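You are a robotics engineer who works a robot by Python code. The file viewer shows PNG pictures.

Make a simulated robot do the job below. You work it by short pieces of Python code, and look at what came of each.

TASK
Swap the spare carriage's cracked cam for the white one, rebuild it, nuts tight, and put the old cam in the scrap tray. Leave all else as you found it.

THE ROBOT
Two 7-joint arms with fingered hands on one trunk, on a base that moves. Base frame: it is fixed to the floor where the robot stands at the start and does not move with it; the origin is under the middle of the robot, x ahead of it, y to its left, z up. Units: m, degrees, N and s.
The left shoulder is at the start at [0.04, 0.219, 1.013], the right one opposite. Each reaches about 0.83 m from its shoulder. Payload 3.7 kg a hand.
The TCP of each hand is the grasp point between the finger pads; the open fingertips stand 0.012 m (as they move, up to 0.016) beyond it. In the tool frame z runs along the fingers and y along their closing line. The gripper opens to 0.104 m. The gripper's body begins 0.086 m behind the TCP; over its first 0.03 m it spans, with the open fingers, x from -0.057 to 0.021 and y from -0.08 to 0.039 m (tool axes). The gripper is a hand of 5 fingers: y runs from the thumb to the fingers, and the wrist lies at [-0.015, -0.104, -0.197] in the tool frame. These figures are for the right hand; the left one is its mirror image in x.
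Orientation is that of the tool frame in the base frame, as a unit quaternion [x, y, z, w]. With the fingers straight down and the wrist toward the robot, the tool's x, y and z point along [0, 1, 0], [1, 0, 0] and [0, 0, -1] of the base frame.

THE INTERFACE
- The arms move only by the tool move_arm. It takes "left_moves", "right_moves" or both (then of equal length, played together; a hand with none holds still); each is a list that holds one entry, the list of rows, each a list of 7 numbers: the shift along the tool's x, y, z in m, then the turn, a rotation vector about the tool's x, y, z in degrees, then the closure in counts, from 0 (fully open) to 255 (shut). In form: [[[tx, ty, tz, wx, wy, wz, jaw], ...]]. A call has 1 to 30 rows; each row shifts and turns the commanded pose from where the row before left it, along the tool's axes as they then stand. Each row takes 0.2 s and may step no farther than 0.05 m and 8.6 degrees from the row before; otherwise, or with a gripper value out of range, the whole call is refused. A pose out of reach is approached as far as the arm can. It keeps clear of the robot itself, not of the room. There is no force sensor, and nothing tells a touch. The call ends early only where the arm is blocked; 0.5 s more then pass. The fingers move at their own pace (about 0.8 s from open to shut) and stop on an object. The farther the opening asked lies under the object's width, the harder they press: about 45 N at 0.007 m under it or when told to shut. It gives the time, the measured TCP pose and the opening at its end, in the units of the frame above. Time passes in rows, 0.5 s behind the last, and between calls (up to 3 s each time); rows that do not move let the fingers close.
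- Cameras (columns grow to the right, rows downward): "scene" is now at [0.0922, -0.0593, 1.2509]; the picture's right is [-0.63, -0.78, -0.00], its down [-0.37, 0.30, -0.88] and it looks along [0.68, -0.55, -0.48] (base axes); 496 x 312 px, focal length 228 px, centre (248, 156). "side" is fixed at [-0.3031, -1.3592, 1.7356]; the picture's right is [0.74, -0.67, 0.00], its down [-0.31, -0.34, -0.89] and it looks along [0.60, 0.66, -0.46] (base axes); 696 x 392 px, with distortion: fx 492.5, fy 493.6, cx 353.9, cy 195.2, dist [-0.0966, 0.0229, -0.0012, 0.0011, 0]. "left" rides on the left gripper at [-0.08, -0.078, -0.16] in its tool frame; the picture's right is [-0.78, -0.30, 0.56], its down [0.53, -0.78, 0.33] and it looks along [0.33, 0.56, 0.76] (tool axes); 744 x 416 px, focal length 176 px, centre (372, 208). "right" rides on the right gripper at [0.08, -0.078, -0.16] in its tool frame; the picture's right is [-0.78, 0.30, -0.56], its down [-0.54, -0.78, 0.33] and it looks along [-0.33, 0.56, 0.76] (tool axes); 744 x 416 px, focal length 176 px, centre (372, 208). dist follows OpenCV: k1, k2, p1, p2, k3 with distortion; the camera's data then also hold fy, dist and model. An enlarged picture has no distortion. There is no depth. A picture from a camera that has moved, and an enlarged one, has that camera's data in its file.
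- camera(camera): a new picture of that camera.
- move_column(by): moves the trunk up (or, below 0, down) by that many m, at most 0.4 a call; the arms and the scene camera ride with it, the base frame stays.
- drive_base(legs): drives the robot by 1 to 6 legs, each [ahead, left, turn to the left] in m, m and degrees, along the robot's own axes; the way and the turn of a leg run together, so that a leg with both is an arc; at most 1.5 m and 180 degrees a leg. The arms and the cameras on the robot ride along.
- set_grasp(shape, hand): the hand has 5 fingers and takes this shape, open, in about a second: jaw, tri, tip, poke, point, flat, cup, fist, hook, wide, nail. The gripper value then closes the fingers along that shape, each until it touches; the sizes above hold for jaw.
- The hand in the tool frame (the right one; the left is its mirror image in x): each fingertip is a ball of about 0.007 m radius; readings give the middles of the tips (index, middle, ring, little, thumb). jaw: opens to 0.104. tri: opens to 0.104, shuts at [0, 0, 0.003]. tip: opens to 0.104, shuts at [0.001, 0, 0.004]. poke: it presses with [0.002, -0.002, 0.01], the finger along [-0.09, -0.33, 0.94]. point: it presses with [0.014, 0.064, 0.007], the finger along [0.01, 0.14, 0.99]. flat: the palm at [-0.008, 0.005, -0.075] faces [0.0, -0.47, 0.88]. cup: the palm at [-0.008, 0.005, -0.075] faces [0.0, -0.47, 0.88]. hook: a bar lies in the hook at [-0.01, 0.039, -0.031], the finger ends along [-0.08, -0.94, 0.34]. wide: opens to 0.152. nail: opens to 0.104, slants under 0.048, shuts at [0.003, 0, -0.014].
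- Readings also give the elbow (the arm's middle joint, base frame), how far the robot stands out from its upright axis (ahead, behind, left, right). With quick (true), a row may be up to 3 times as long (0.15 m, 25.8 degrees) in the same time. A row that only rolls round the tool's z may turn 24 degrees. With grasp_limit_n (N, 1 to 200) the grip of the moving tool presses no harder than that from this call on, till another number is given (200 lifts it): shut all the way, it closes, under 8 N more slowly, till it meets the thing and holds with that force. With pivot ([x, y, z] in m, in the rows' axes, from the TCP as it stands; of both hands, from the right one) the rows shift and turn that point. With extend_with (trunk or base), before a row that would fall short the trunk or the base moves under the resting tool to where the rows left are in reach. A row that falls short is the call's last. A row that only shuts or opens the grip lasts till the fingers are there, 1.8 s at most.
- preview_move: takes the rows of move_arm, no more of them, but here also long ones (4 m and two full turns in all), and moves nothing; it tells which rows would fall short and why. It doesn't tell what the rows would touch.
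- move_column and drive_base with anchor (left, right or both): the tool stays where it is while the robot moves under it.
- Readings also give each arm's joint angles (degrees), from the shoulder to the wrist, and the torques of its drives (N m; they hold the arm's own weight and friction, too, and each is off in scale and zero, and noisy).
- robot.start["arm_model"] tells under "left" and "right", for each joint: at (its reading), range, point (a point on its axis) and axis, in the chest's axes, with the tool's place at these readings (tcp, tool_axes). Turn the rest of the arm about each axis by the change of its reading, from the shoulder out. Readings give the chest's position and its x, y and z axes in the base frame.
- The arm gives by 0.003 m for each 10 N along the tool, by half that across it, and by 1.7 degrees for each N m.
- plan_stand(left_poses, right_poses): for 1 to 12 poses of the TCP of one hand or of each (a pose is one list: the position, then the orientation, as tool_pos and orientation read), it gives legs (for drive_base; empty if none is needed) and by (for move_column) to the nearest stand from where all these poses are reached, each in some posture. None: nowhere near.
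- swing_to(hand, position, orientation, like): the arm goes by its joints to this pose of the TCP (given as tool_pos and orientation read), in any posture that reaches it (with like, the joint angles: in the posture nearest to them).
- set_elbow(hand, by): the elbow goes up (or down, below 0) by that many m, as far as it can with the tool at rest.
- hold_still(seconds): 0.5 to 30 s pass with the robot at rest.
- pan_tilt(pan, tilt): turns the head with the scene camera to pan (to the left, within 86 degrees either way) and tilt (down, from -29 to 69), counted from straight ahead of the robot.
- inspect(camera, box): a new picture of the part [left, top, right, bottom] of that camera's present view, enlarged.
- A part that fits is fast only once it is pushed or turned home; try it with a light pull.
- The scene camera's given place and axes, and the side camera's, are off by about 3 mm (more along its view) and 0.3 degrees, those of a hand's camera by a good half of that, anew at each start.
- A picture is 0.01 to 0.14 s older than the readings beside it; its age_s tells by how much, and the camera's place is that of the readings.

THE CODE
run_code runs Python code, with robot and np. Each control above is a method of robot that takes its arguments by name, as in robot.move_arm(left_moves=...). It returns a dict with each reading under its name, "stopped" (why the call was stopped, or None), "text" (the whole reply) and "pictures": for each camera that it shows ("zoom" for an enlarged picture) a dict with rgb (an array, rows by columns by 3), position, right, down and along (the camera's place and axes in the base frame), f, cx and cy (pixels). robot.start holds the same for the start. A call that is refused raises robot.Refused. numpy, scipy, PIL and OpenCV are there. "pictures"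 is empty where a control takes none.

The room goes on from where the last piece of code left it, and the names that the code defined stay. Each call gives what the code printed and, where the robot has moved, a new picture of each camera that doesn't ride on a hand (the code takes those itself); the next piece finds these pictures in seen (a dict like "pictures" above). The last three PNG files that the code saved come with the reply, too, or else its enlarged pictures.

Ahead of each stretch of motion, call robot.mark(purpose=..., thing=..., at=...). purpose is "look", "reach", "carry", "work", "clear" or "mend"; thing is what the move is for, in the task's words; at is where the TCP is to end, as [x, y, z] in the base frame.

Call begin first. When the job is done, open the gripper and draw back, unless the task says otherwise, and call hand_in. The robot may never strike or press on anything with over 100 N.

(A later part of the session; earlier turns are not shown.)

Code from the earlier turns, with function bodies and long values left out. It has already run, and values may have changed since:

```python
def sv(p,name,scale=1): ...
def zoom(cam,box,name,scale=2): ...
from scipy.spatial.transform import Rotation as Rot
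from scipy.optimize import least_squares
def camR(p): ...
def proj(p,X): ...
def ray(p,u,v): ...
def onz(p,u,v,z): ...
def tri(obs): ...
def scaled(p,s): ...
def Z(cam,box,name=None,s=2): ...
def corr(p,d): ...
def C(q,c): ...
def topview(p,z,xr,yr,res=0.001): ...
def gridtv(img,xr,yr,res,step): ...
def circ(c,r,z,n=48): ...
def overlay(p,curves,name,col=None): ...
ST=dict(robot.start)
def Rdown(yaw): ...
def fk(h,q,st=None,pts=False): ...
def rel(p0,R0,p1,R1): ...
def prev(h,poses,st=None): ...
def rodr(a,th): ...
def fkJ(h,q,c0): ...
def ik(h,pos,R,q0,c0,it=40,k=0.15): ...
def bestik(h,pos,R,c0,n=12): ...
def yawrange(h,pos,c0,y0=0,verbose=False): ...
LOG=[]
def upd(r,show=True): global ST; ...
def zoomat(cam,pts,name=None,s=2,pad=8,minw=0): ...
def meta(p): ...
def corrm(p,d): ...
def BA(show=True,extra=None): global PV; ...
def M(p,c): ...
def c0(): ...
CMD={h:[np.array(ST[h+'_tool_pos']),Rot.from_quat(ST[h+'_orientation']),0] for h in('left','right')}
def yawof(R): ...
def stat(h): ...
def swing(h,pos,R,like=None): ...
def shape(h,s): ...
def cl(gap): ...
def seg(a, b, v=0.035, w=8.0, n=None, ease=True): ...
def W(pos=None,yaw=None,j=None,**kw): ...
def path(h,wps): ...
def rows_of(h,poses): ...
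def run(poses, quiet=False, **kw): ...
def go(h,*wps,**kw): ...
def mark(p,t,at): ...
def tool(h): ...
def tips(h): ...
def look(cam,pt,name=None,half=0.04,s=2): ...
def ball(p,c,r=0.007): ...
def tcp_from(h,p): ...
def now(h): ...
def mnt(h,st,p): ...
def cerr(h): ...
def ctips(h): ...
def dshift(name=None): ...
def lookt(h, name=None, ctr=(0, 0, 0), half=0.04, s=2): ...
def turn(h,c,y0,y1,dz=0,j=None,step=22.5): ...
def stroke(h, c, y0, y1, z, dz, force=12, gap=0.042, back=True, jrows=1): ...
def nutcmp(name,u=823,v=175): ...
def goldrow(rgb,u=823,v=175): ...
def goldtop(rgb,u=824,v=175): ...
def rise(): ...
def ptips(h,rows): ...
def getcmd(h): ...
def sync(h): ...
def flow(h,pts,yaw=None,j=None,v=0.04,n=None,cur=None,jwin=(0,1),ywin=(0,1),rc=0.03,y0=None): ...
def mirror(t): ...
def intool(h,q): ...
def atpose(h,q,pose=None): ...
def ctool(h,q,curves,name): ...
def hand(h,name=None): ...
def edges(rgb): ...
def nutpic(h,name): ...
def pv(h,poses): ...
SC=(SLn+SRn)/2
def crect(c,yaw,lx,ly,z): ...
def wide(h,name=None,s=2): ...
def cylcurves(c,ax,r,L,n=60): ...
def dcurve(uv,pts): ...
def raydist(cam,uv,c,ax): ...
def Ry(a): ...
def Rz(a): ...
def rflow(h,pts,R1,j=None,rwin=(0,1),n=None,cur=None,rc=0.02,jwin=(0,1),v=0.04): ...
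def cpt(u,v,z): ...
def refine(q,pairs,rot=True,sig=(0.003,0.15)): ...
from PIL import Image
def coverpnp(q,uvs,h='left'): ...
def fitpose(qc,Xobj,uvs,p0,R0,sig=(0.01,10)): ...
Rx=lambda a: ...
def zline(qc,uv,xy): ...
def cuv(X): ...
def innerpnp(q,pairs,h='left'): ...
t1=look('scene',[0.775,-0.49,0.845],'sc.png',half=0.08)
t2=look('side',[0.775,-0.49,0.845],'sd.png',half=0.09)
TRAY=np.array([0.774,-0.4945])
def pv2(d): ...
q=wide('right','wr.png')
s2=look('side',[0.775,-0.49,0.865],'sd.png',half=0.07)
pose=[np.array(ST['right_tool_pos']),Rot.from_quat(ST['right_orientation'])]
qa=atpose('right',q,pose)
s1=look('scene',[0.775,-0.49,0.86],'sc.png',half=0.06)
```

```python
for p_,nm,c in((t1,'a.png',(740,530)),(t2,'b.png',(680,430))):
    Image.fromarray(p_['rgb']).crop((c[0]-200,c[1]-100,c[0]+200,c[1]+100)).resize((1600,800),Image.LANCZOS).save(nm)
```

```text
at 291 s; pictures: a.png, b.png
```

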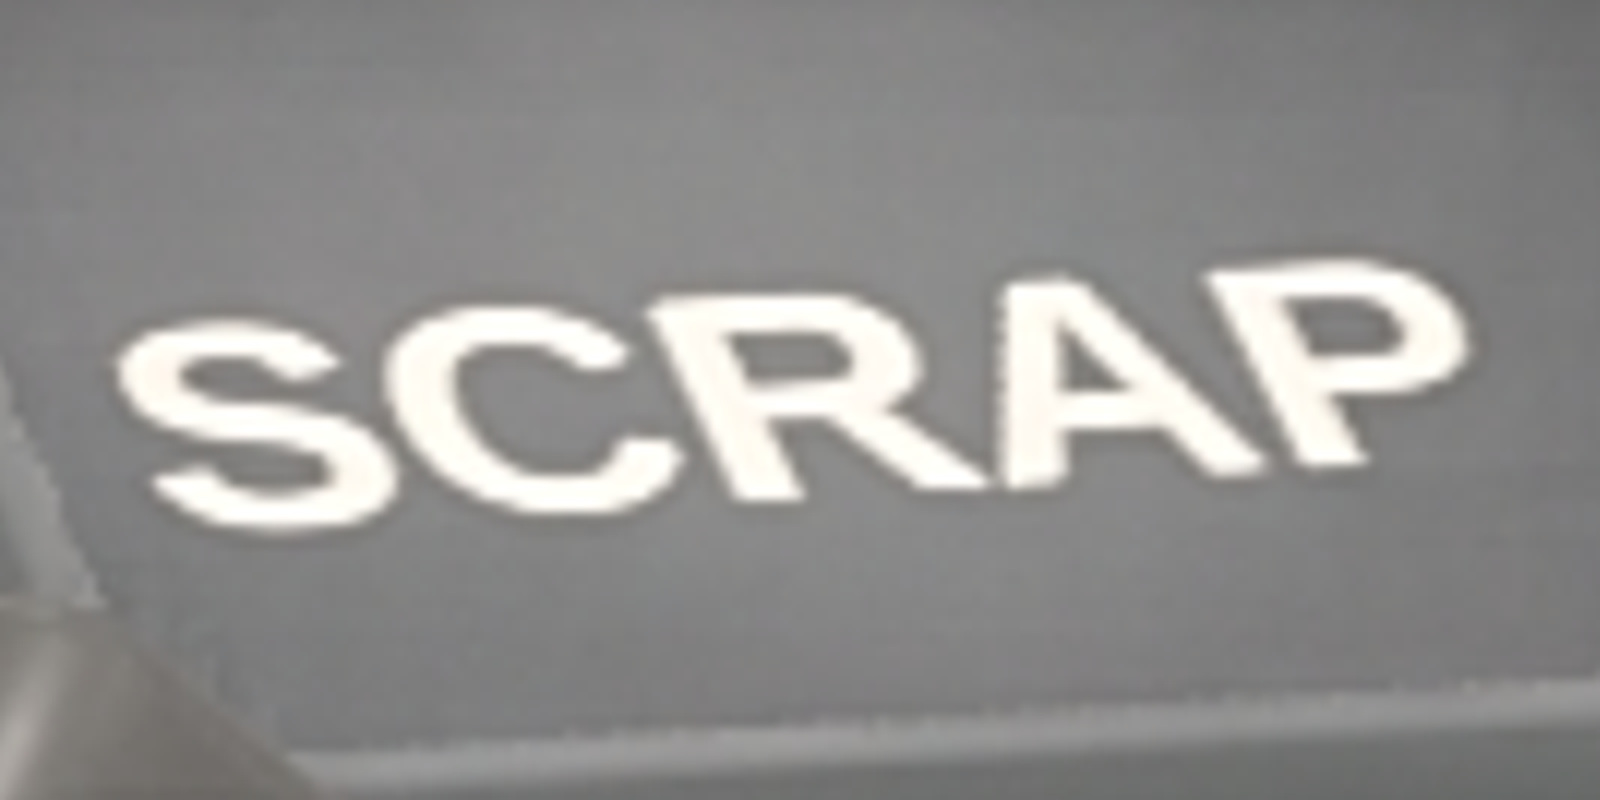

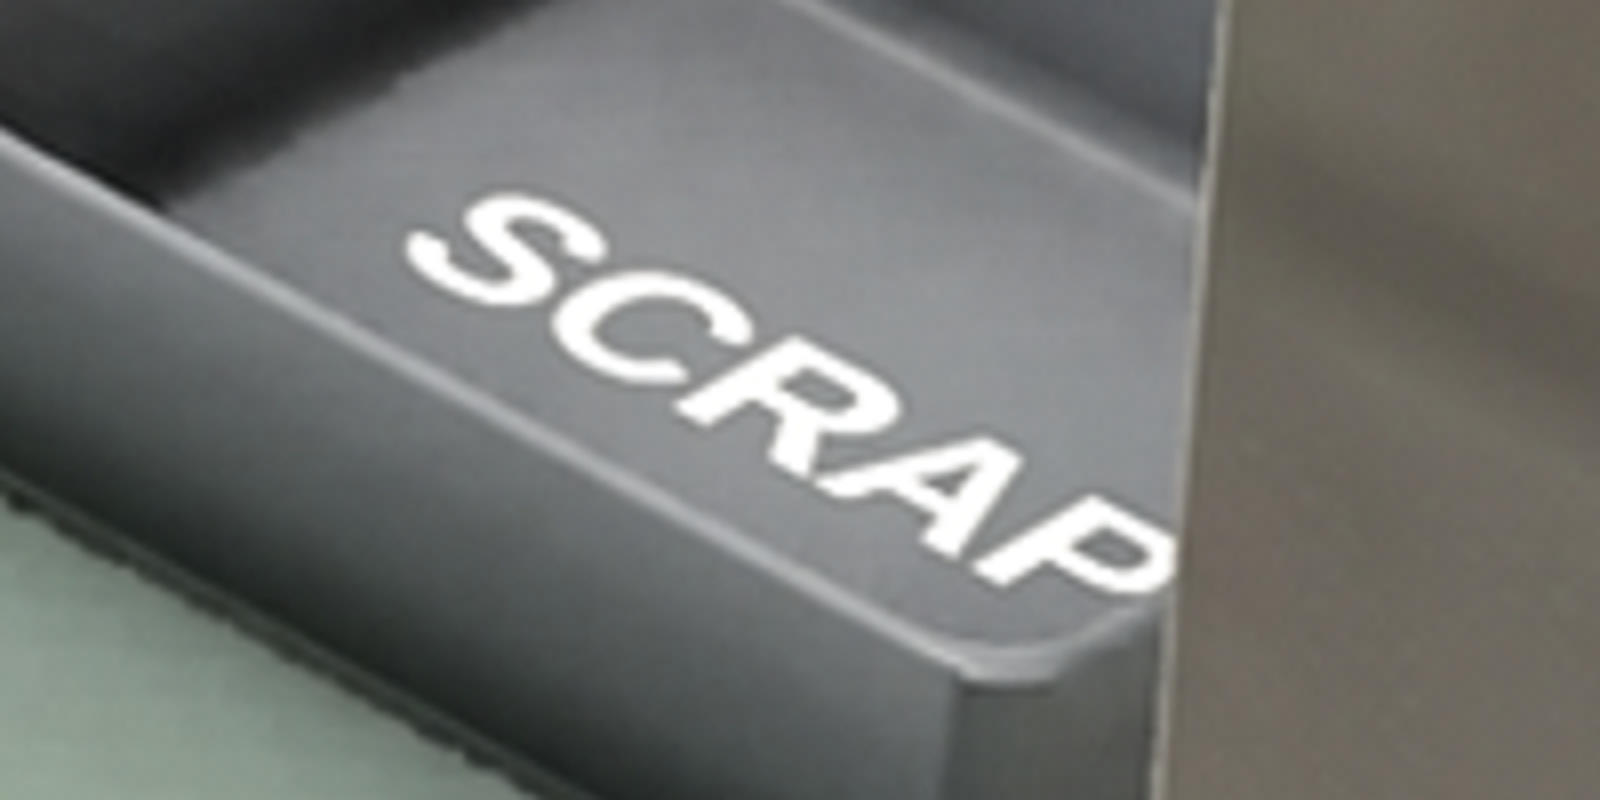

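```python
for a,b in [((648,300),(772,335)),((1202,270),(1084,494)),((1300,465),(980,571))]:
    print(tri([(t1,540+a[0]/4,430+a[1]/4),(t2,480+b[0]/4,330+b[1]/4)]))
print('strip left hole',tri([(s1,362,511),(s2,481,298)]),'mid hole',tri([(s1,783,485),(s2,692,407)]))
print('rim FL',tri([(s1,552,697),(s2,445,400)]))
print(LOG[-1]['text'])
```

```text
(array([ 0.77814082, -0.48809946,  0.83600152]), array([0.24, 0.24]))
(array([ 0.7793899 , -0.5152321 ,  0.83534924]), array([0.1, 0.1]))
(array([ 0.76751198, -0.5160281 ,  0.8345535 ]), array([0.26, 0.26]))
strip left hole (array([ 0.77169709, -0.4192769 ,  0.86385286]), array([0.22, 0.22])) mid hole (array([ 0.77283731, -0.4970492 ,  0.86406031]), array([0.17, 0.17]))
rim FL (array([ 0.73076738, -0.44341149,  0.85777947]), array([1.13, 1.13]))
t: 290.6
left_tool_pos: [0.547, 0.0644, 0.9059]
left_orientation: [0.705, 0.709, 0.0, 0.001]
left_finger_gap: 0.059
left_shape: tip
left_fingertips: [[0.0, 0.0364, 0.0048], [0.009, -0.0037, -0.0466], [0.0255, -0.0083, -0.0539], [0.0367, -0.0086, -0.062], [-0.0002, -0.038, 0.003]]
left_joint angles: [78.9, 56.1, -95.0, 136.0, 38.2, -80.1, 86.0]
left_joint torques: [9.89, -0.84, 5.82, 0.11, -0.73, 0.23, 0.02]
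left_elbow: [0.3768, 0.3631, 1.1385]
right_tool_pos: [0.7733, -0.4948, 0.8576]
right_orientation: [0.703, 0.711, 0.003, 0.003]
right_finger_gap: 0.0392
right_shape: tri
right_fingertips: [[0.0095, 0.0266, 0.0034], [-0.0087, 0.0261, 0.003], [-0.0249, -0.004, -0.0649], [-0.0367, -0.006, -0.0707], [0.0003, -0.029, 0.0027]]
right_joint angles: [83.2, 53.0, -102.9, 68.7, 77.0, -35.9, 25.2]
right_joint torques: [11.84, -0.32, 4.5, -0.58, -0.11, 0.45, 0.08]
right_elbow: [0.3918, -0.5691, 1.1453]
right joints allow a turn about the tool's z of: [100.0, 0.0]
trunk travel left (down, up): [-0.413, 0.059]
robot x, y, heading: [0.1479, -0.1111, 0.2]
stands out: [0.687, 0.336, 0.535, 0.528]
chest position: [0.148, -0.108, 1.1744]
chest axes: [[1.0, 0.0035, -0.0006], [-0.0035, 1.0, 0.0], [0.0006, 0.0, 1.0]]
head pan, tilt: [-4.1, 53.9]
at 291 s; pictures: none, as the robot has not moved
```

```python
tt=lambda X:np.round(pose[1].inv().apply(X-pose[0])*1000,1)
for nm,a,b in [('index DIP',(635,340),(1163,360)),('index PIP',(664,208),(1231,296)),('thumb IP',(832,582),(1101,673)),('mid hole',(783,485),(1164,534)),('left hole',(362,511),(843,342))]:
    X,r=tri([(s1,*a),(qa,*b)]); print(nm,tt(X),r)
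    if nm in('index DIP','index PIP','thumb IP'):
        qt=intool('right',q); d=ray(qt,*b)
        for xx in ((17,18,19) if nm!='thumb IP' else (9,10,11)):
            print('   x=',xx,np.round((qt['position']+d*(xx/1000-qt['position'][0])/d[0])*1000,1))
```

```text
index DIP [ 15.7  33.4 -11.9] [0.01 0.01]
   x= 17 [ 17.   31.3 -14.8]
   x= 18 [ 18.   29.5 -17.1]
   x= 19 [ 19.   27.8 -19.4]
index PIP [ 18.2  37.9 -38.5] [0.37 0.37]
   x= 17 [ 17.   39.4 -36.6]
   x= 18 [ 18.   37.5 -38.5]
   x= 19 [ 19.   35.7 -40.5]
thumb IP [  8.7 -39.1 -20.7] [0.16 0.16]
   x= 9 [  9.  -39.1 -21. ]
   x= 10 [ 10.  -39.7 -22.9]
   x= 11 [ 11.  -40.2 -24.9]
mid hole [-0.5 -3.1 -8.8] [0.14 0.14]
left hole [76.8 -3.3 -8.4] [0.19 0.19]
at 291 s; pictures: none, as the robot has not moved
```

```python
mark('clear','old cam',[0.7715,-0.4945,0.8565])
go('right',W([0.7715,-0.4945,0.8555],n=1),W(j=cl(0.050),n=2))
q=wide('right','wr.png')
s1=look('scene',[0.775,-0.49,0.86],'sc.png',half=0.06)
s2=look('side',[0.775,-0.49,0.865],'sd.png',half=0.07)
```

```text
right t 292.5 pos [ 0.7723 -0.4967  0.8569] yaw 0.7 err mm [ 0.8 -2.2  1.4] rot [-0.08 -0.08 -0.08] gap 0.0474 q [83, 53, -103, 69, 77, -36, 25]
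   tips [[9.2, 30.5, 4.3], [-8.6, 29.5, 2.6], [-24.9, -4.0, -64.9], [-36.7, -6.0, -70.7], [-0.1, -30.9, 3.4]] tq [13.55, 1.23, 5.09, -0.45, -0.23, 0.49, 0.04]
at 292 s; pictures: scene, side, wr.png, sc.png, sd.png
```

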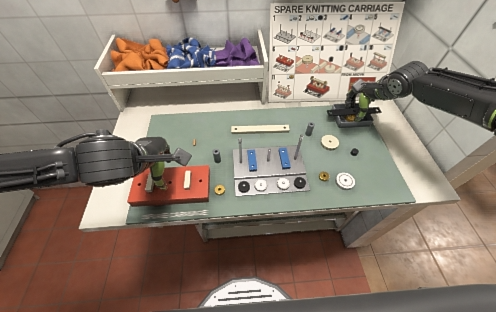

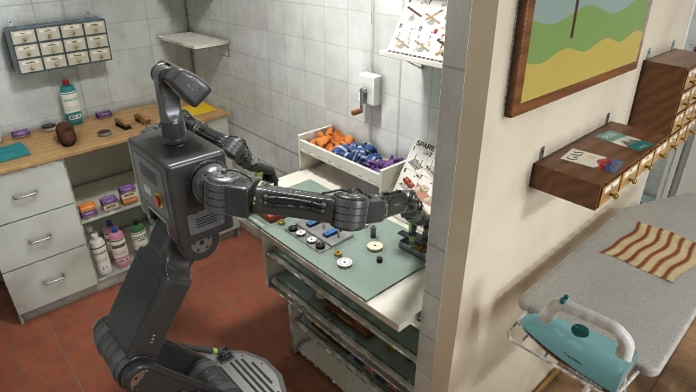

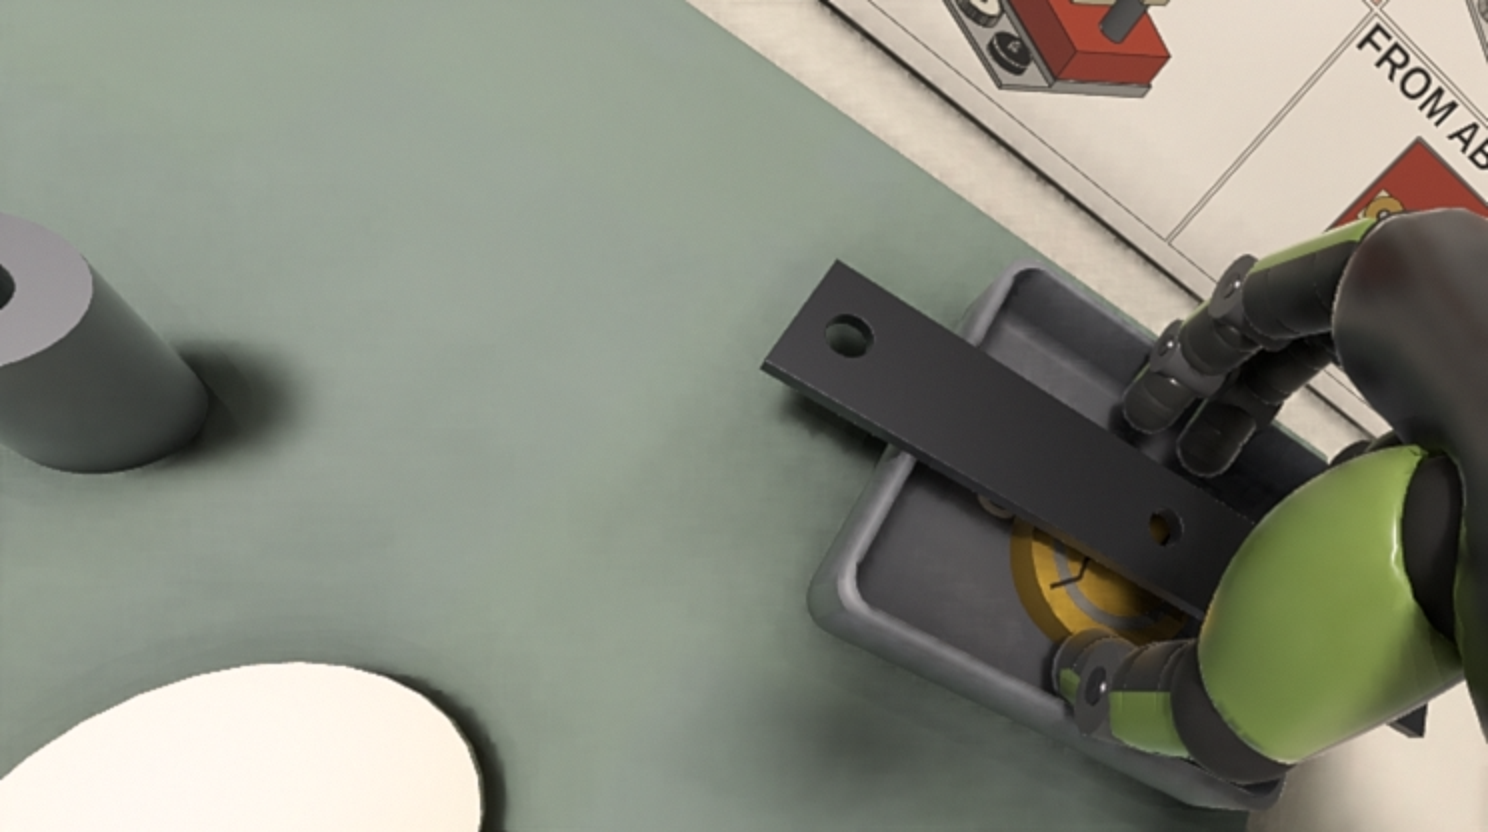

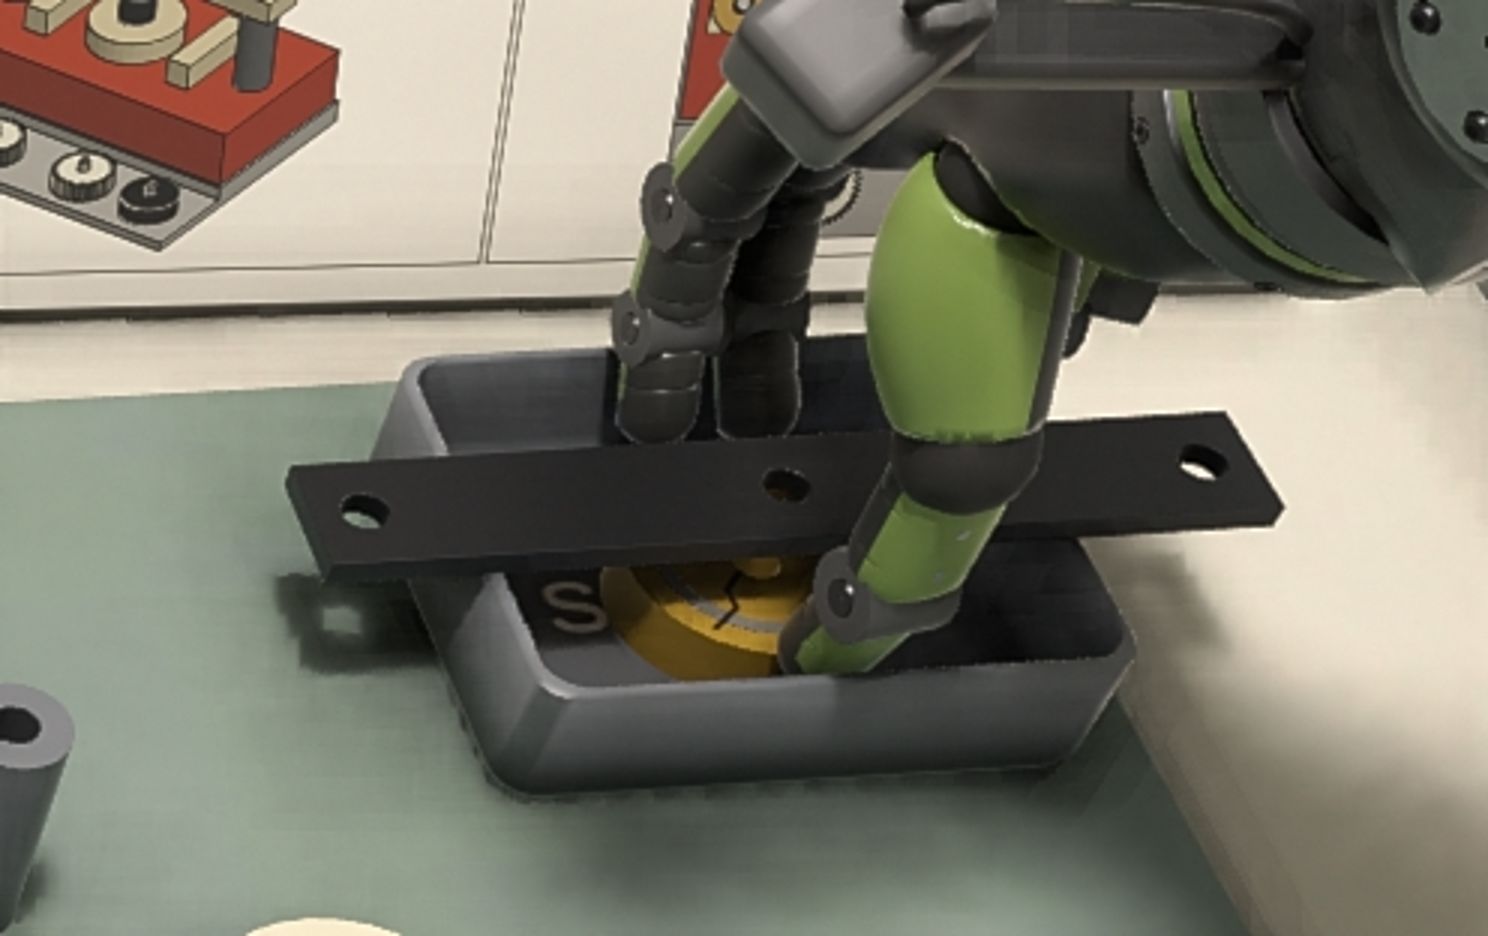

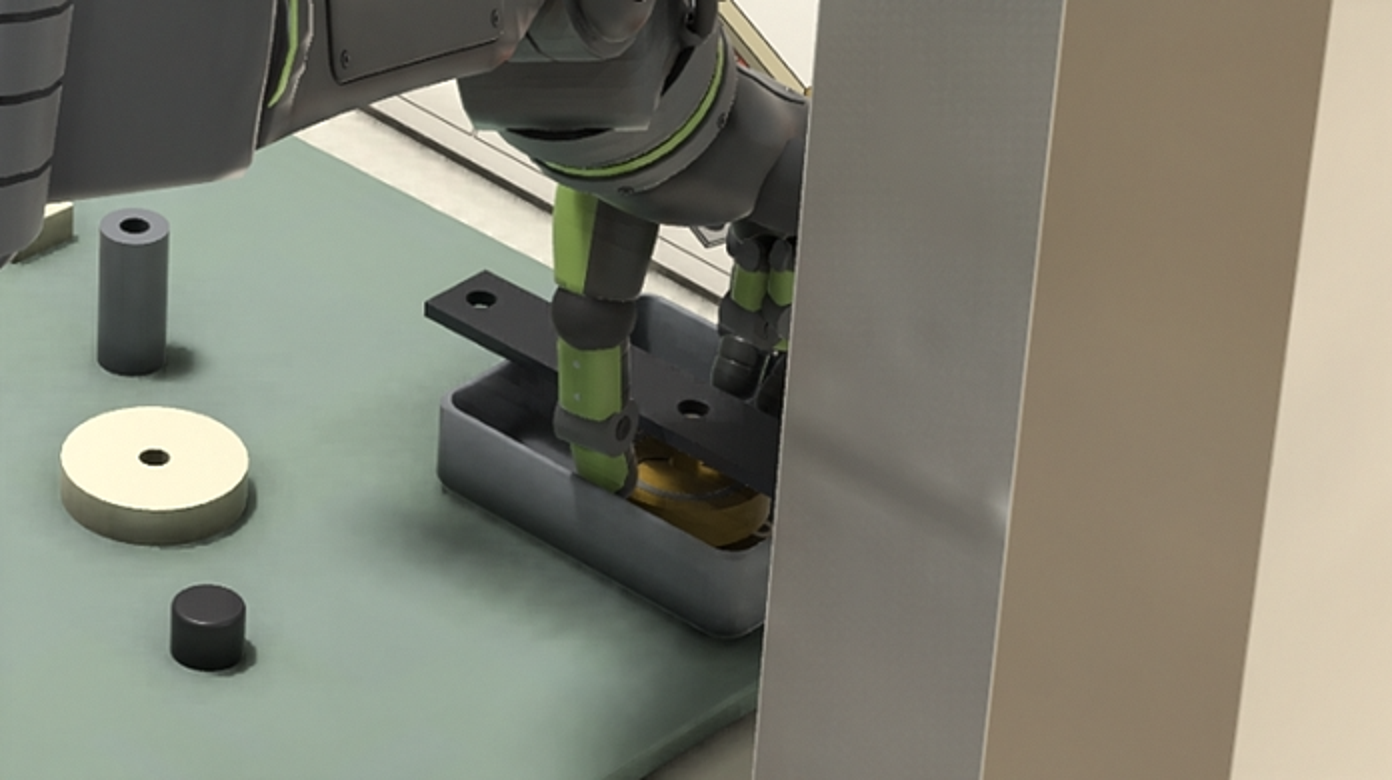

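```python
STRIPQ=(q,s1,s2)
print('strip left hole',tri([(s1,365,511),(s2,481,298)]),'mid hole',tri([(s1,786,485),(s2,693,408)]))
w1=look('scene',[0.532,-0.397,0.84],'sc.png',half=0.05)
w2=look('side',[0.532,-0.397,0.84],'sd.png',half=0.05)
```

```text
strip left hole (array([ 0.77158328, -0.41939059,  0.86397276]), array([0.2, 0.2])) mid hole (array([ 0.77305679, -0.49728155,  0.86380832]), array([0.11, 0.11]))
at 292 s; pictures: sc.png, sd.png
```

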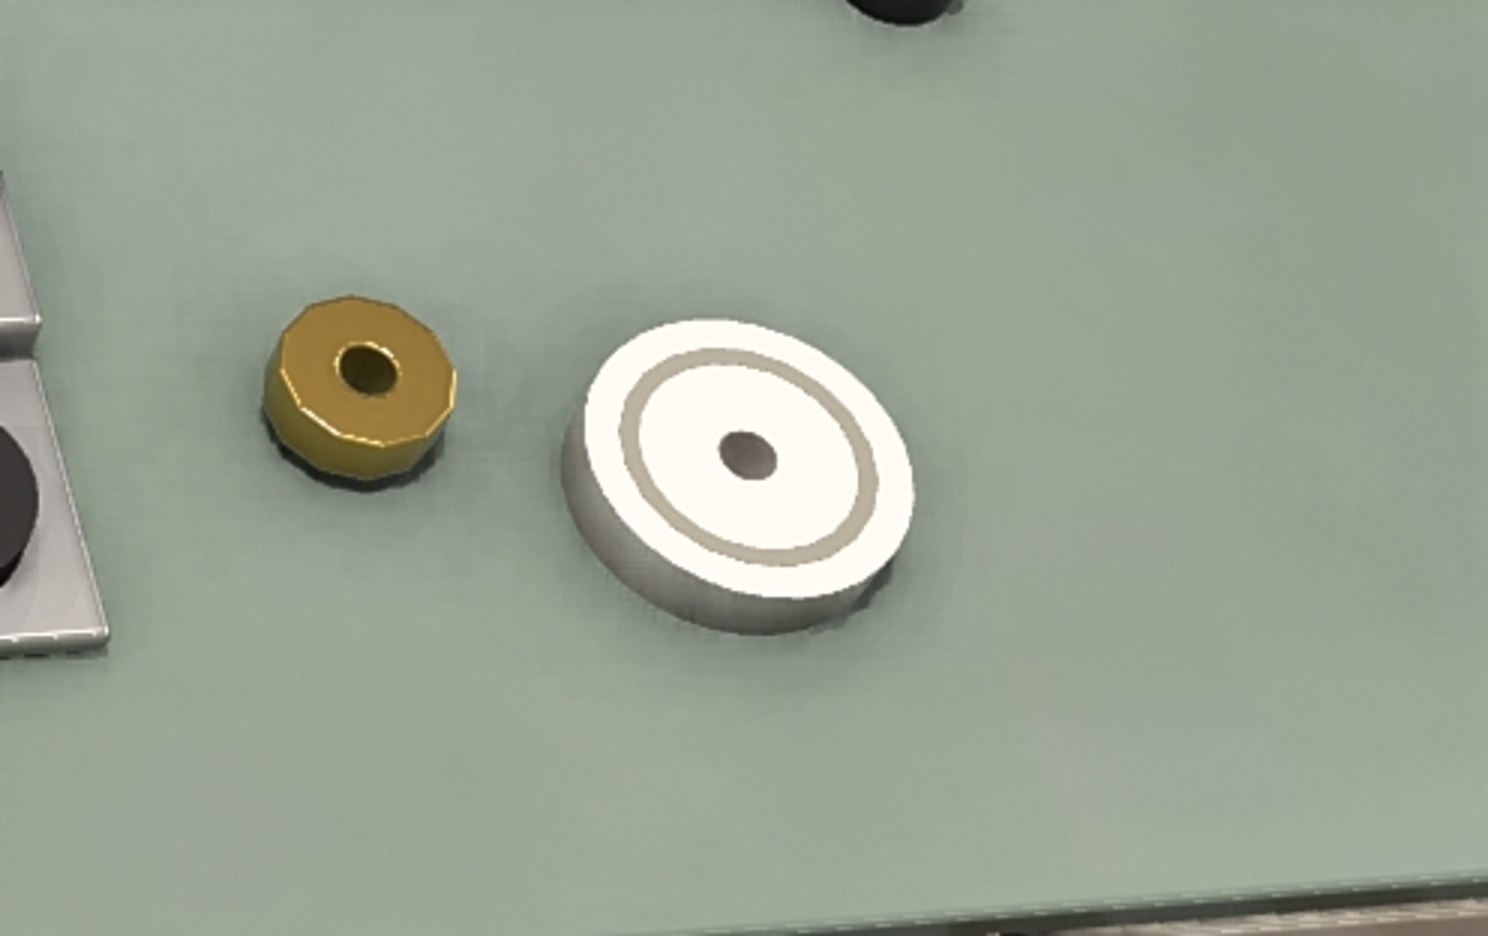

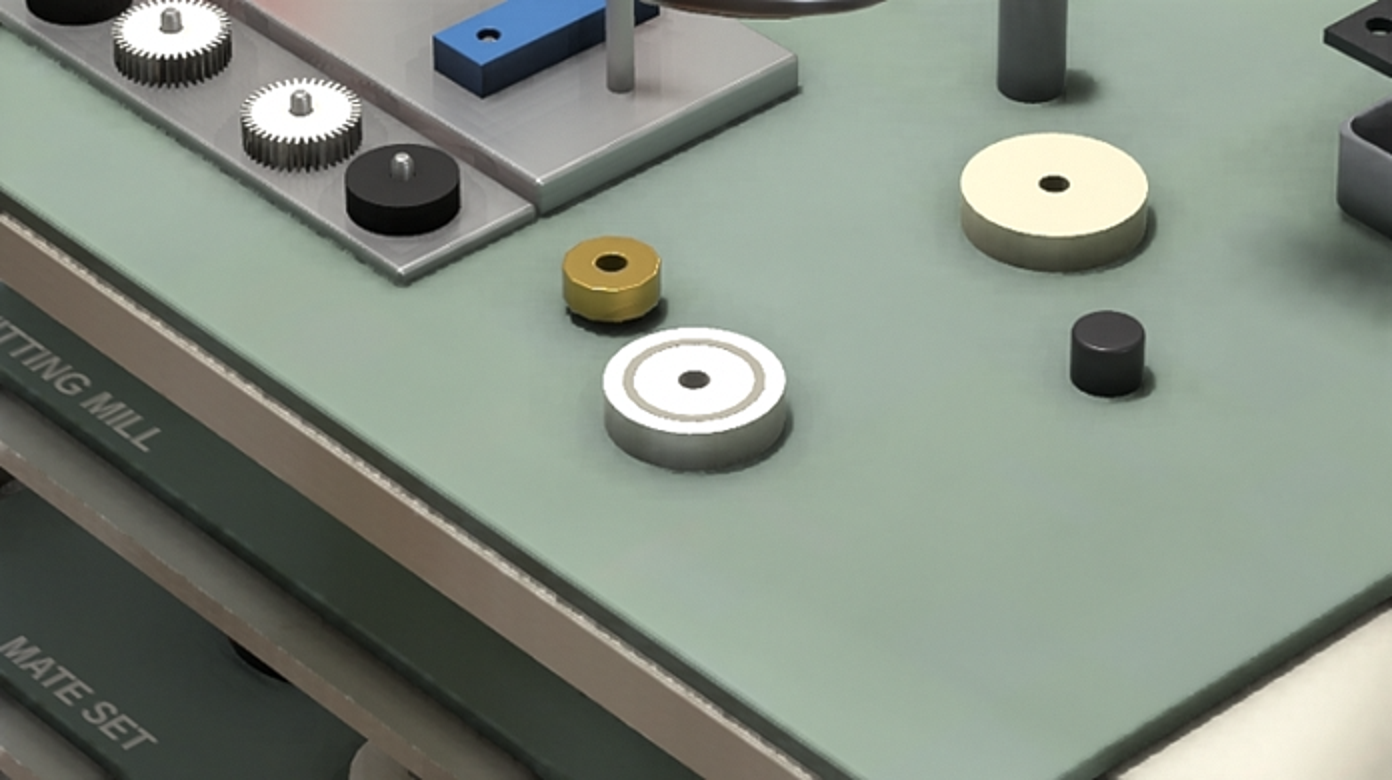

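```python
WC,r=tri([(w1,748,455),(w2,694,379)]); print(WC,r)
NR,r=tri([(w1,367,368),(w2,611,262)]); print('nut',NR,r)
mark('reach','white cam',[WC[0]+0.001,WC[1],0.862])
ps=flow('right',[[0.7715,-0.4945,0.895],[0.56,-0.41,0.90],[WC[0]+0.001,WC[1],0.885],[WC[0]+0.001,WC[1],0.862]],j=cl(0.060),jwin=(0.3,0.7),rc=0.02)
print(np.round([p[0] for p in ps],3))
if pv('right',ps):
    run({'right':ps}); print(ST['right_elbow'])
    q=wide('right','wr.png'); qh=hand('right','hr.png')
```

```text
[ 0.53220914 -0.39741188  0.84314735] [0.13 0.13]
nut [ 0.54969009 -0.34342686  0.84527851] [0.03 0.03]
[[ 0.772 -0.494  0.87 ]
 [ 0.766 -0.492  0.891]
 [ 0.739 -0.482  0.896]
 [ 0.708 -0.469  0.897]
 [ 0.674 -0.456  0.897]
 [ 0.639 -0.442  0.898]
 [ 0.605 -0.428  0.899]
 [ 0.574 -0.416  0.9  ]
 [ 0.548 -0.404  0.893]
 [ 0.535 -0.398  0.876]
 [ 0.533 -0.397  0.862]]
right t 295.2 pos [ 0.5336 -0.3967  0.8616] yaw 0.6 err mm [ 0.4  0.7 -0.4] rot [ 0.08  0.08 -0.16] gap 0.0588 q [82, 79, -109, 133, 32, -56, 74]
   tips [[9.1, 37.6, 4.0], [-8.5, 37.1, 4.3], [-24.9, -6.8, -56.0], [-37.0, -7.6, -62.6], [-0.5, -37.5, 2.2]] tq [7.64, 1.75, 5.49, 1.82, -0.51, 0.16, -0.02]
[0.2647, -0.6357, 1.1594]
at 295 s; pictures: scene, side, wr.png, hr.png
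```

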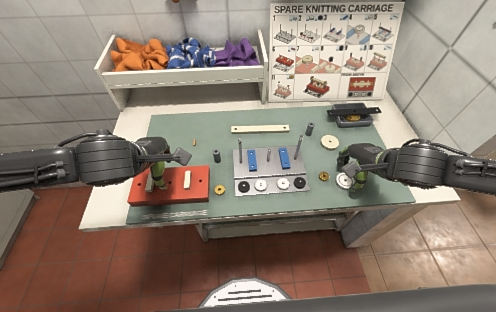

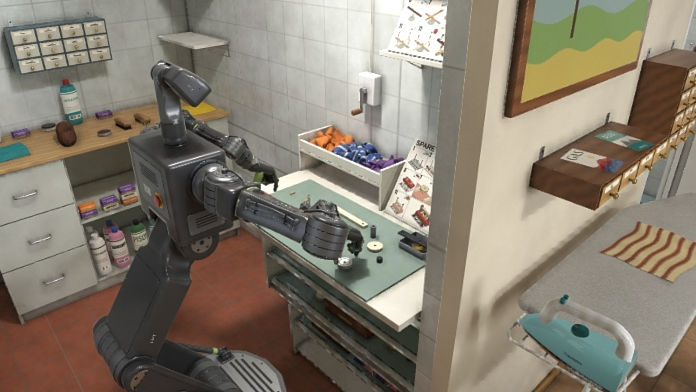

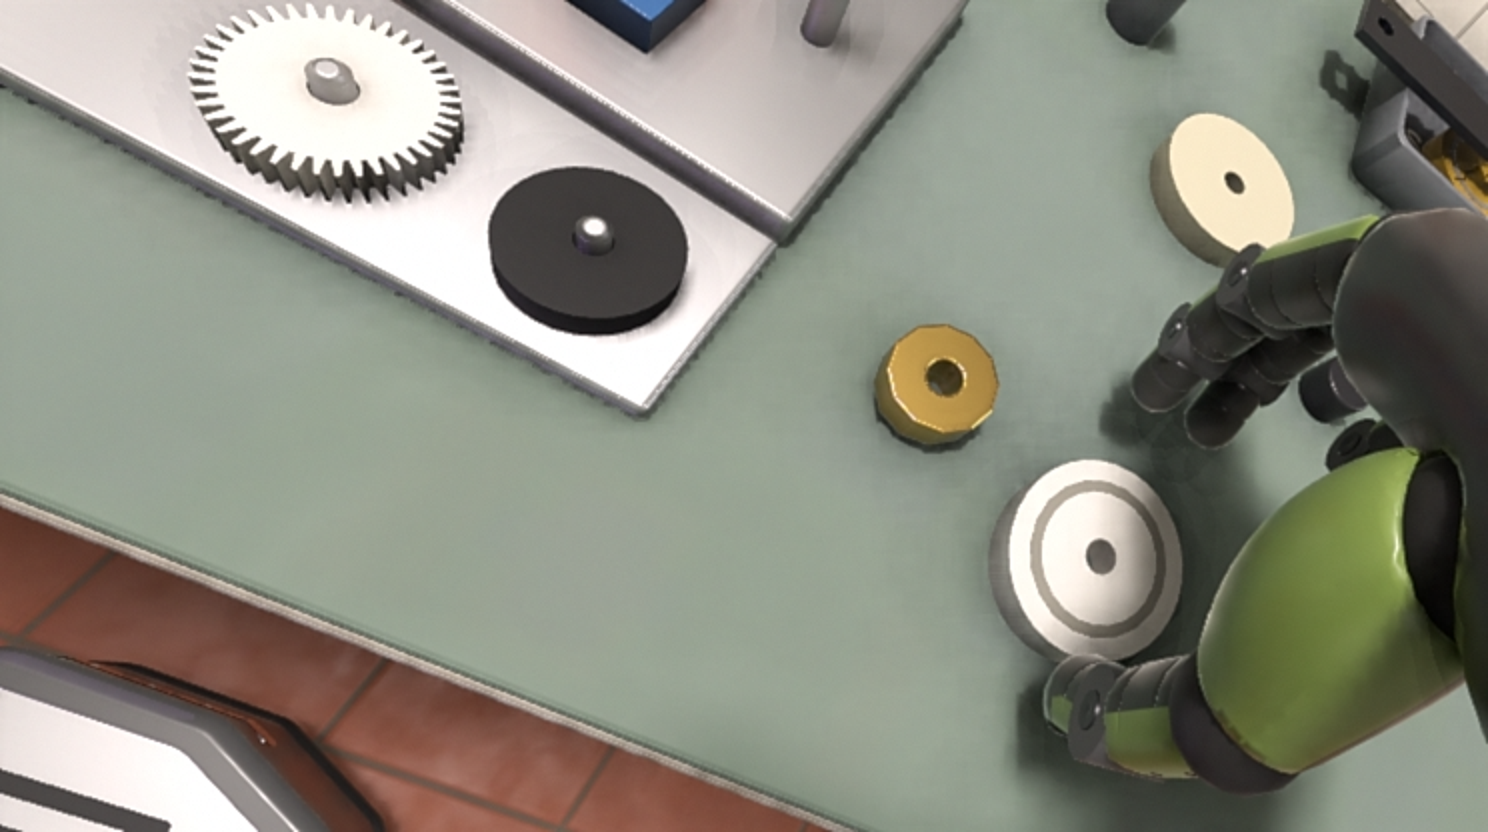

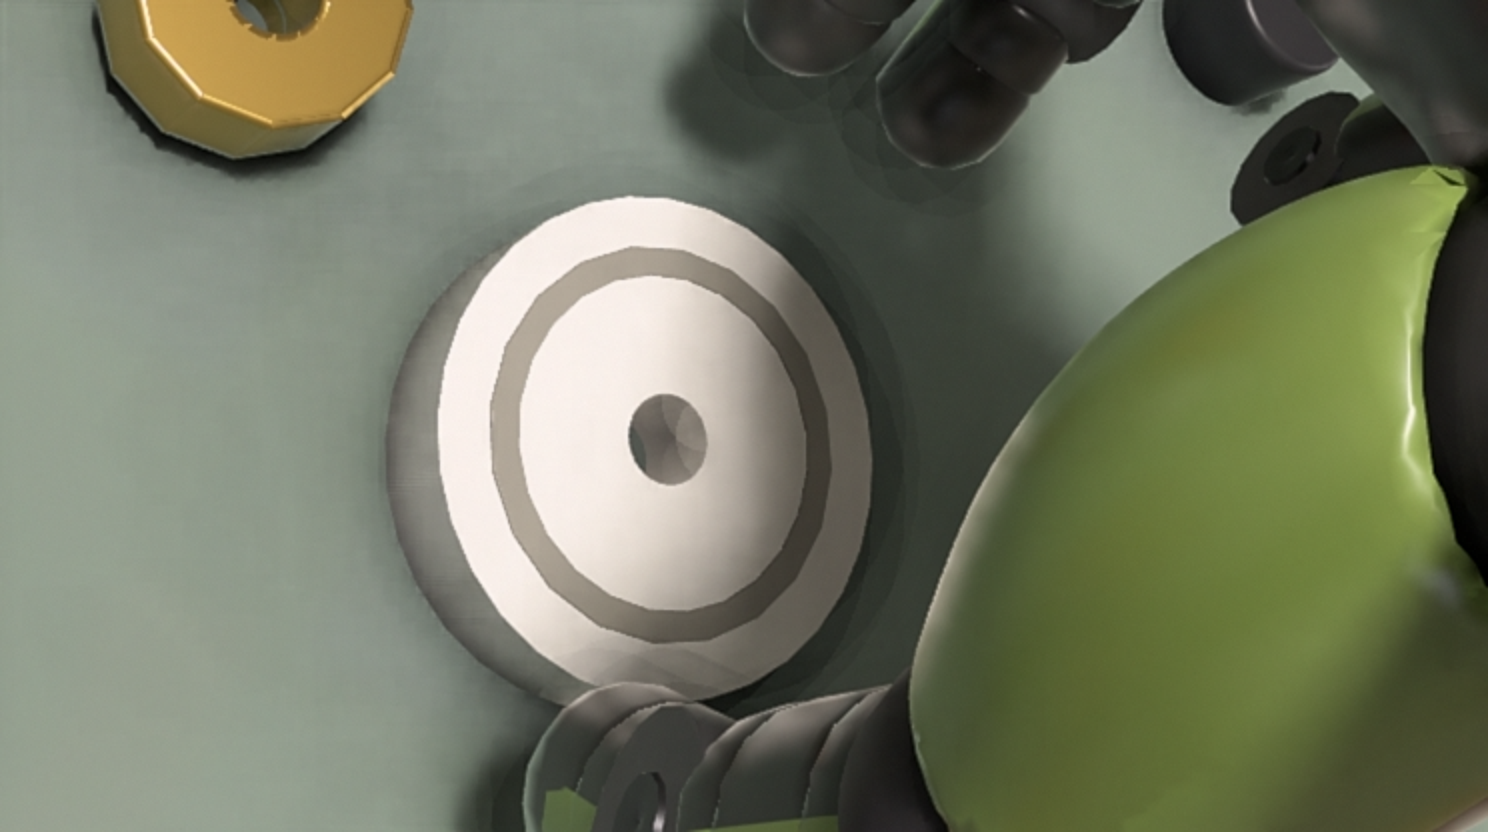

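```python
from scipy.ndimage import map_coordinates, gaussian_filter
def ring3(c,r,n,t):
    n=np.array(n,float);n/=np.linalg.norm(n); a=np.cross(n,[0,1.,0]) if abs(n[1])<0.9 else np.cross(n,[0,0,1.]); a/=np.linalg.norm(a); b=np.cross(n,a)
    return np.array(c)+r*(np.cos(t)[:,None]*a+np.sin(t)[:,None]*b)
def edgepts(qc,X,win):
    img=gaussian_filter(qc['rgb'].astype(float),(1.2,1.2,0)); uv=proj(qc,X)-0.5
    tg=np.gradient(uv,axis=0); nr=np.stack([tg[:,1],-tg[:,0]],1); nr/=np.linalg.norm(nr,axis=1)[:,None]
    s=np.arange(-win,win+0.01,0.5); out=[];w=[]
    for p_,n_ in zip(uv,nr):
        P_=p_+s[:,None]*n_
        if P_.min()<1 or P_[:,0].max()>img.shape[1]-2 or P_[:,1].max()>img.shape[0]-2: out.append(p_+0.5);w.append(0);continue
        pr=np.stack([map_coordinates(img[...,k],[P_[:,1],P_[:,0]],order=1) for k in range(3)],1)
        g=np.linalg.norm(np.gradient(pr,axis=0),axis=1); i=int(np.argmax(g)); out.append(p_+s[i]*n_+0.5); w.append(g[i] if 0<i<len(s)-1 else 0)
    return np.array(out),nr,np.array(w)
def fitrings(qc,c0,radii,n0=(0,0,1),free='xyz',wins=(14,6,3),name=None,gmin=1.5,quiet=False):
    t=np.linspace(0,2*np.pi,90,endpoint=False); v=np.r_[c0,0,0,0.]; n0=np.array(n0,float)
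    idx=[i for i,k in enumerate('xyzabr') if k in free]
    def model(v): 
        n=Rot.from_rotvec([v[3],v[4],0]).apply(n0); return [ring3(v[:3],r+(v[5] if i==0 else 0),n,t) for i,r in enumerate(radii)]
    for win in wins:
        E=[edgepts(qc,X,win) for X in model(v)]
        def f(u):
            vv=v.copy(); vv[idx]=u
            return np.concatenate([(((proj(qc,X)-e)*nr).sum(1))[w>gmin] for X,(e,nr,w) in zip(model(vv),E)])
        s=least_squares(f,v[idx],loss='cauchy',f_scale=1.0,x_scale=1e-3); v[idx]=s.x
    if not quiet: print('centre mm',np.round(v[:3]*1000,1),'tilt',np.round(np.degrees(v[3:5]),1),'r',round((radii[0]+v[5])*1000,2),'inl',int((np.abs(s.fun)<1.2).sum()),'/',len(s.fun))
    if name: overlay(qc,model(v),name)
    return v
qt=intool('right',qh); d=ray(qt,668,440); c0=qt['position']+d*(0.0187-qt['position'][2])/d[2]; print(c0)
v=fitrings(qt,c0,[0.024],free='xyz',name='hr.png')
v2=fitrings(qt,v[:3],[0.0045],free='xyr')
v2=fitrings(qt,v[:3],[0.024],free='xyr')
```

```text
[-0.00094423 -0.00351082  0.0187    ]
centre mm [-0.5 -3.8 17.8] tilt [0. 0.] r 24.0 inl 84 / 87
centre mm [-0.5 -3.8 17.8] tilt [0. 0.] r 4.34 inl 90 / 90
centre mm [-0.5 -3.8 17.8] tilt [0. 0.] r 24.0 inl 85 / 87
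at 295 s; pictures: hr.png
```

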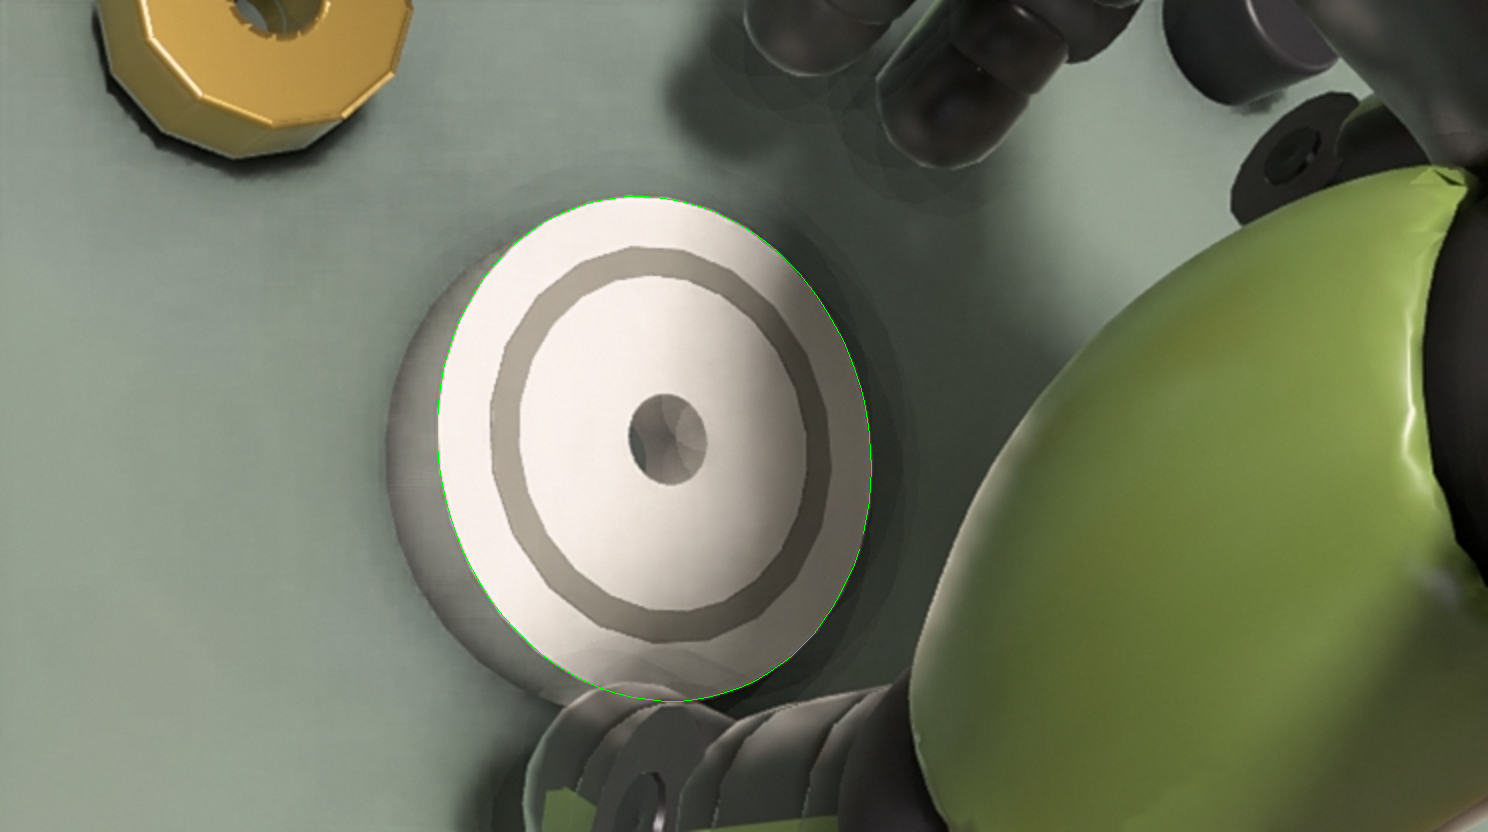

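```python
mark('reach','white cam',[0.5314,-0.398,0.8425])
go('right',W(d=[-0.0018,-0.0005,-0.011],j=cl(0.056),n=1),W(d=[0,0,-0.009],n=1))
qh=hand('right','hr0.png'); qt=intool('right',qh)
v=fitrings(qt,[0,-0.002,-0.001],[0.024],free='xyz',wins=(25,10,4))
```

```text
right t 296.1 pos [ 0.5329 -0.397   0.8421] yaw 0.6 err mm [1.5 0.9 0.1] rot [ 0.08  0.08 -0.16] gap 0.0545 q [79, 78, -110, 131, 28, -54, 77]
   tips [[7.4, 34.1, 3.8], [-8.0, 35.0, 4.1], [-25.3, -7.1, -54.5], [-37.1, -8.6, -60.6], [-0.2, -35.1, 3.3]] tq [6.75, 1.36, 4.99, 1.46, -0.68, 0.22, 0.09]
centre mm [ 0.4 -1.4 -1.1] tilt [0. 0.] r 24.0 inl 80 / 85
at 296 s; pictures: scene, side, hr0.png
```

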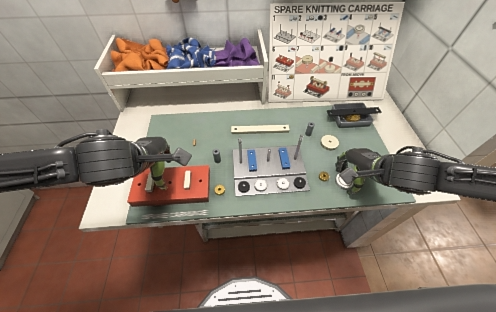

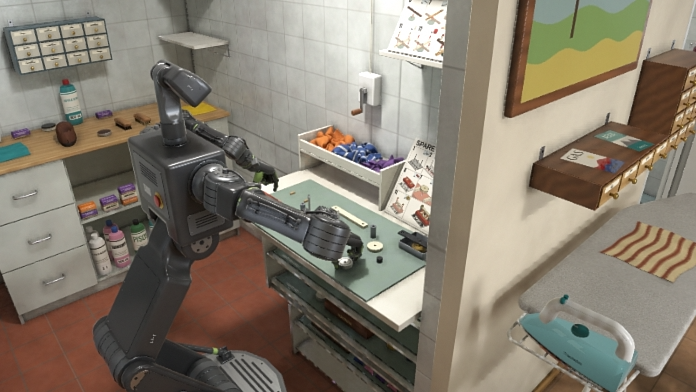

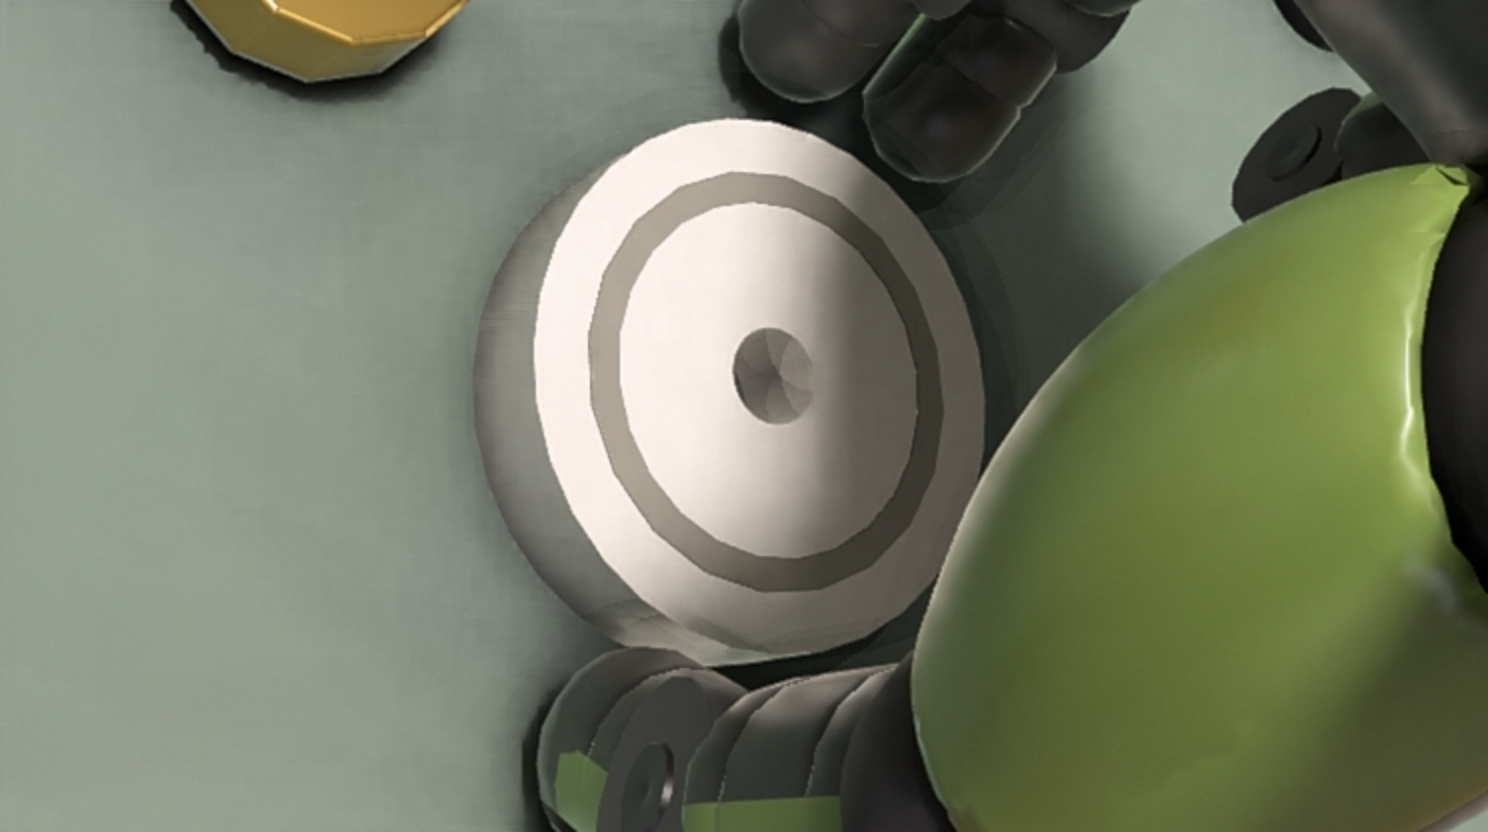

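```python
go('right',W(j=255,n=1),W(n=2),grasp_limit_n=14,quiet=True)
tgt=np.array([SC[0]+0.0015,SC[1],0.910])
mark('carry','white cam',tgt.tolist())
p0=CMD['right'][0]
ps=flow('right',[[p0[0],p0[1],0.875],[0.54,-0.30,0.915],[0.555,-0.215,0.918],[0.595,-0.198,0.916],tgt],rc=0.025,n=12)
print(np.round([p[0] for p in ps],3))
if pv('right',ps):
    run({'right':ps})
    q=wide('right','wr.png'); qh=hand('right'); qt=intool('right',qh)
    v=fitrings(qt,[0,-0.002,-0.001],[0.024],free='xyzab',wins=(25,10,4))
    s1=look('scene',[0.61,-0.197,0.89],'sc.png',half=0.06)
    s2=look('side',[0.61,-0.197,0.89],'sd.png',half=0.06)
```

```text
[[ 0.531 -0.398  0.854]
 [ 0.532 -0.393  0.87 ]
 [ 0.533 -0.375  0.884]
 [ 0.536 -0.35   0.894]
 [ 0.538 -0.324  0.905]
 [ 0.541 -0.295  0.914]
 [ 0.546 -0.265  0.916]
 [ 0.551 -0.236  0.917]
 [ 0.564 -0.214  0.917]
 [ 0.584 -0.203  0.916]
 [ 0.601 -0.198  0.913]
 [ 0.612 -0.197  0.91 ]]
right t 301.0 pos [ 0.6134 -0.1961  0.9087] yaw 0.6 err mm [ 1.5  0.6 -1.3] rot [ 0.    0.   -0.16] gap 0.0374 q [86, 36, -99, 119, 44, -79, 90]
   tips [[9.3, 25.5, 4.2], [-8.8, 24.3, 2.4], [-24.8, -4.7, -66.0], [-37.0, -5.1, -70.5], [0.3, -28.7, 3.6]] tq [13.35, 0.69, 6.06, 0.67, -0.86, 0.06, 0.05]
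centre mm [ 2.4 -1.  -1.6] tilt [ 0.3 -0.7] r 24.0 inl 64 / 66
at 301 s; pictures: scene, side, wr.png, sc.png, sd.png
```

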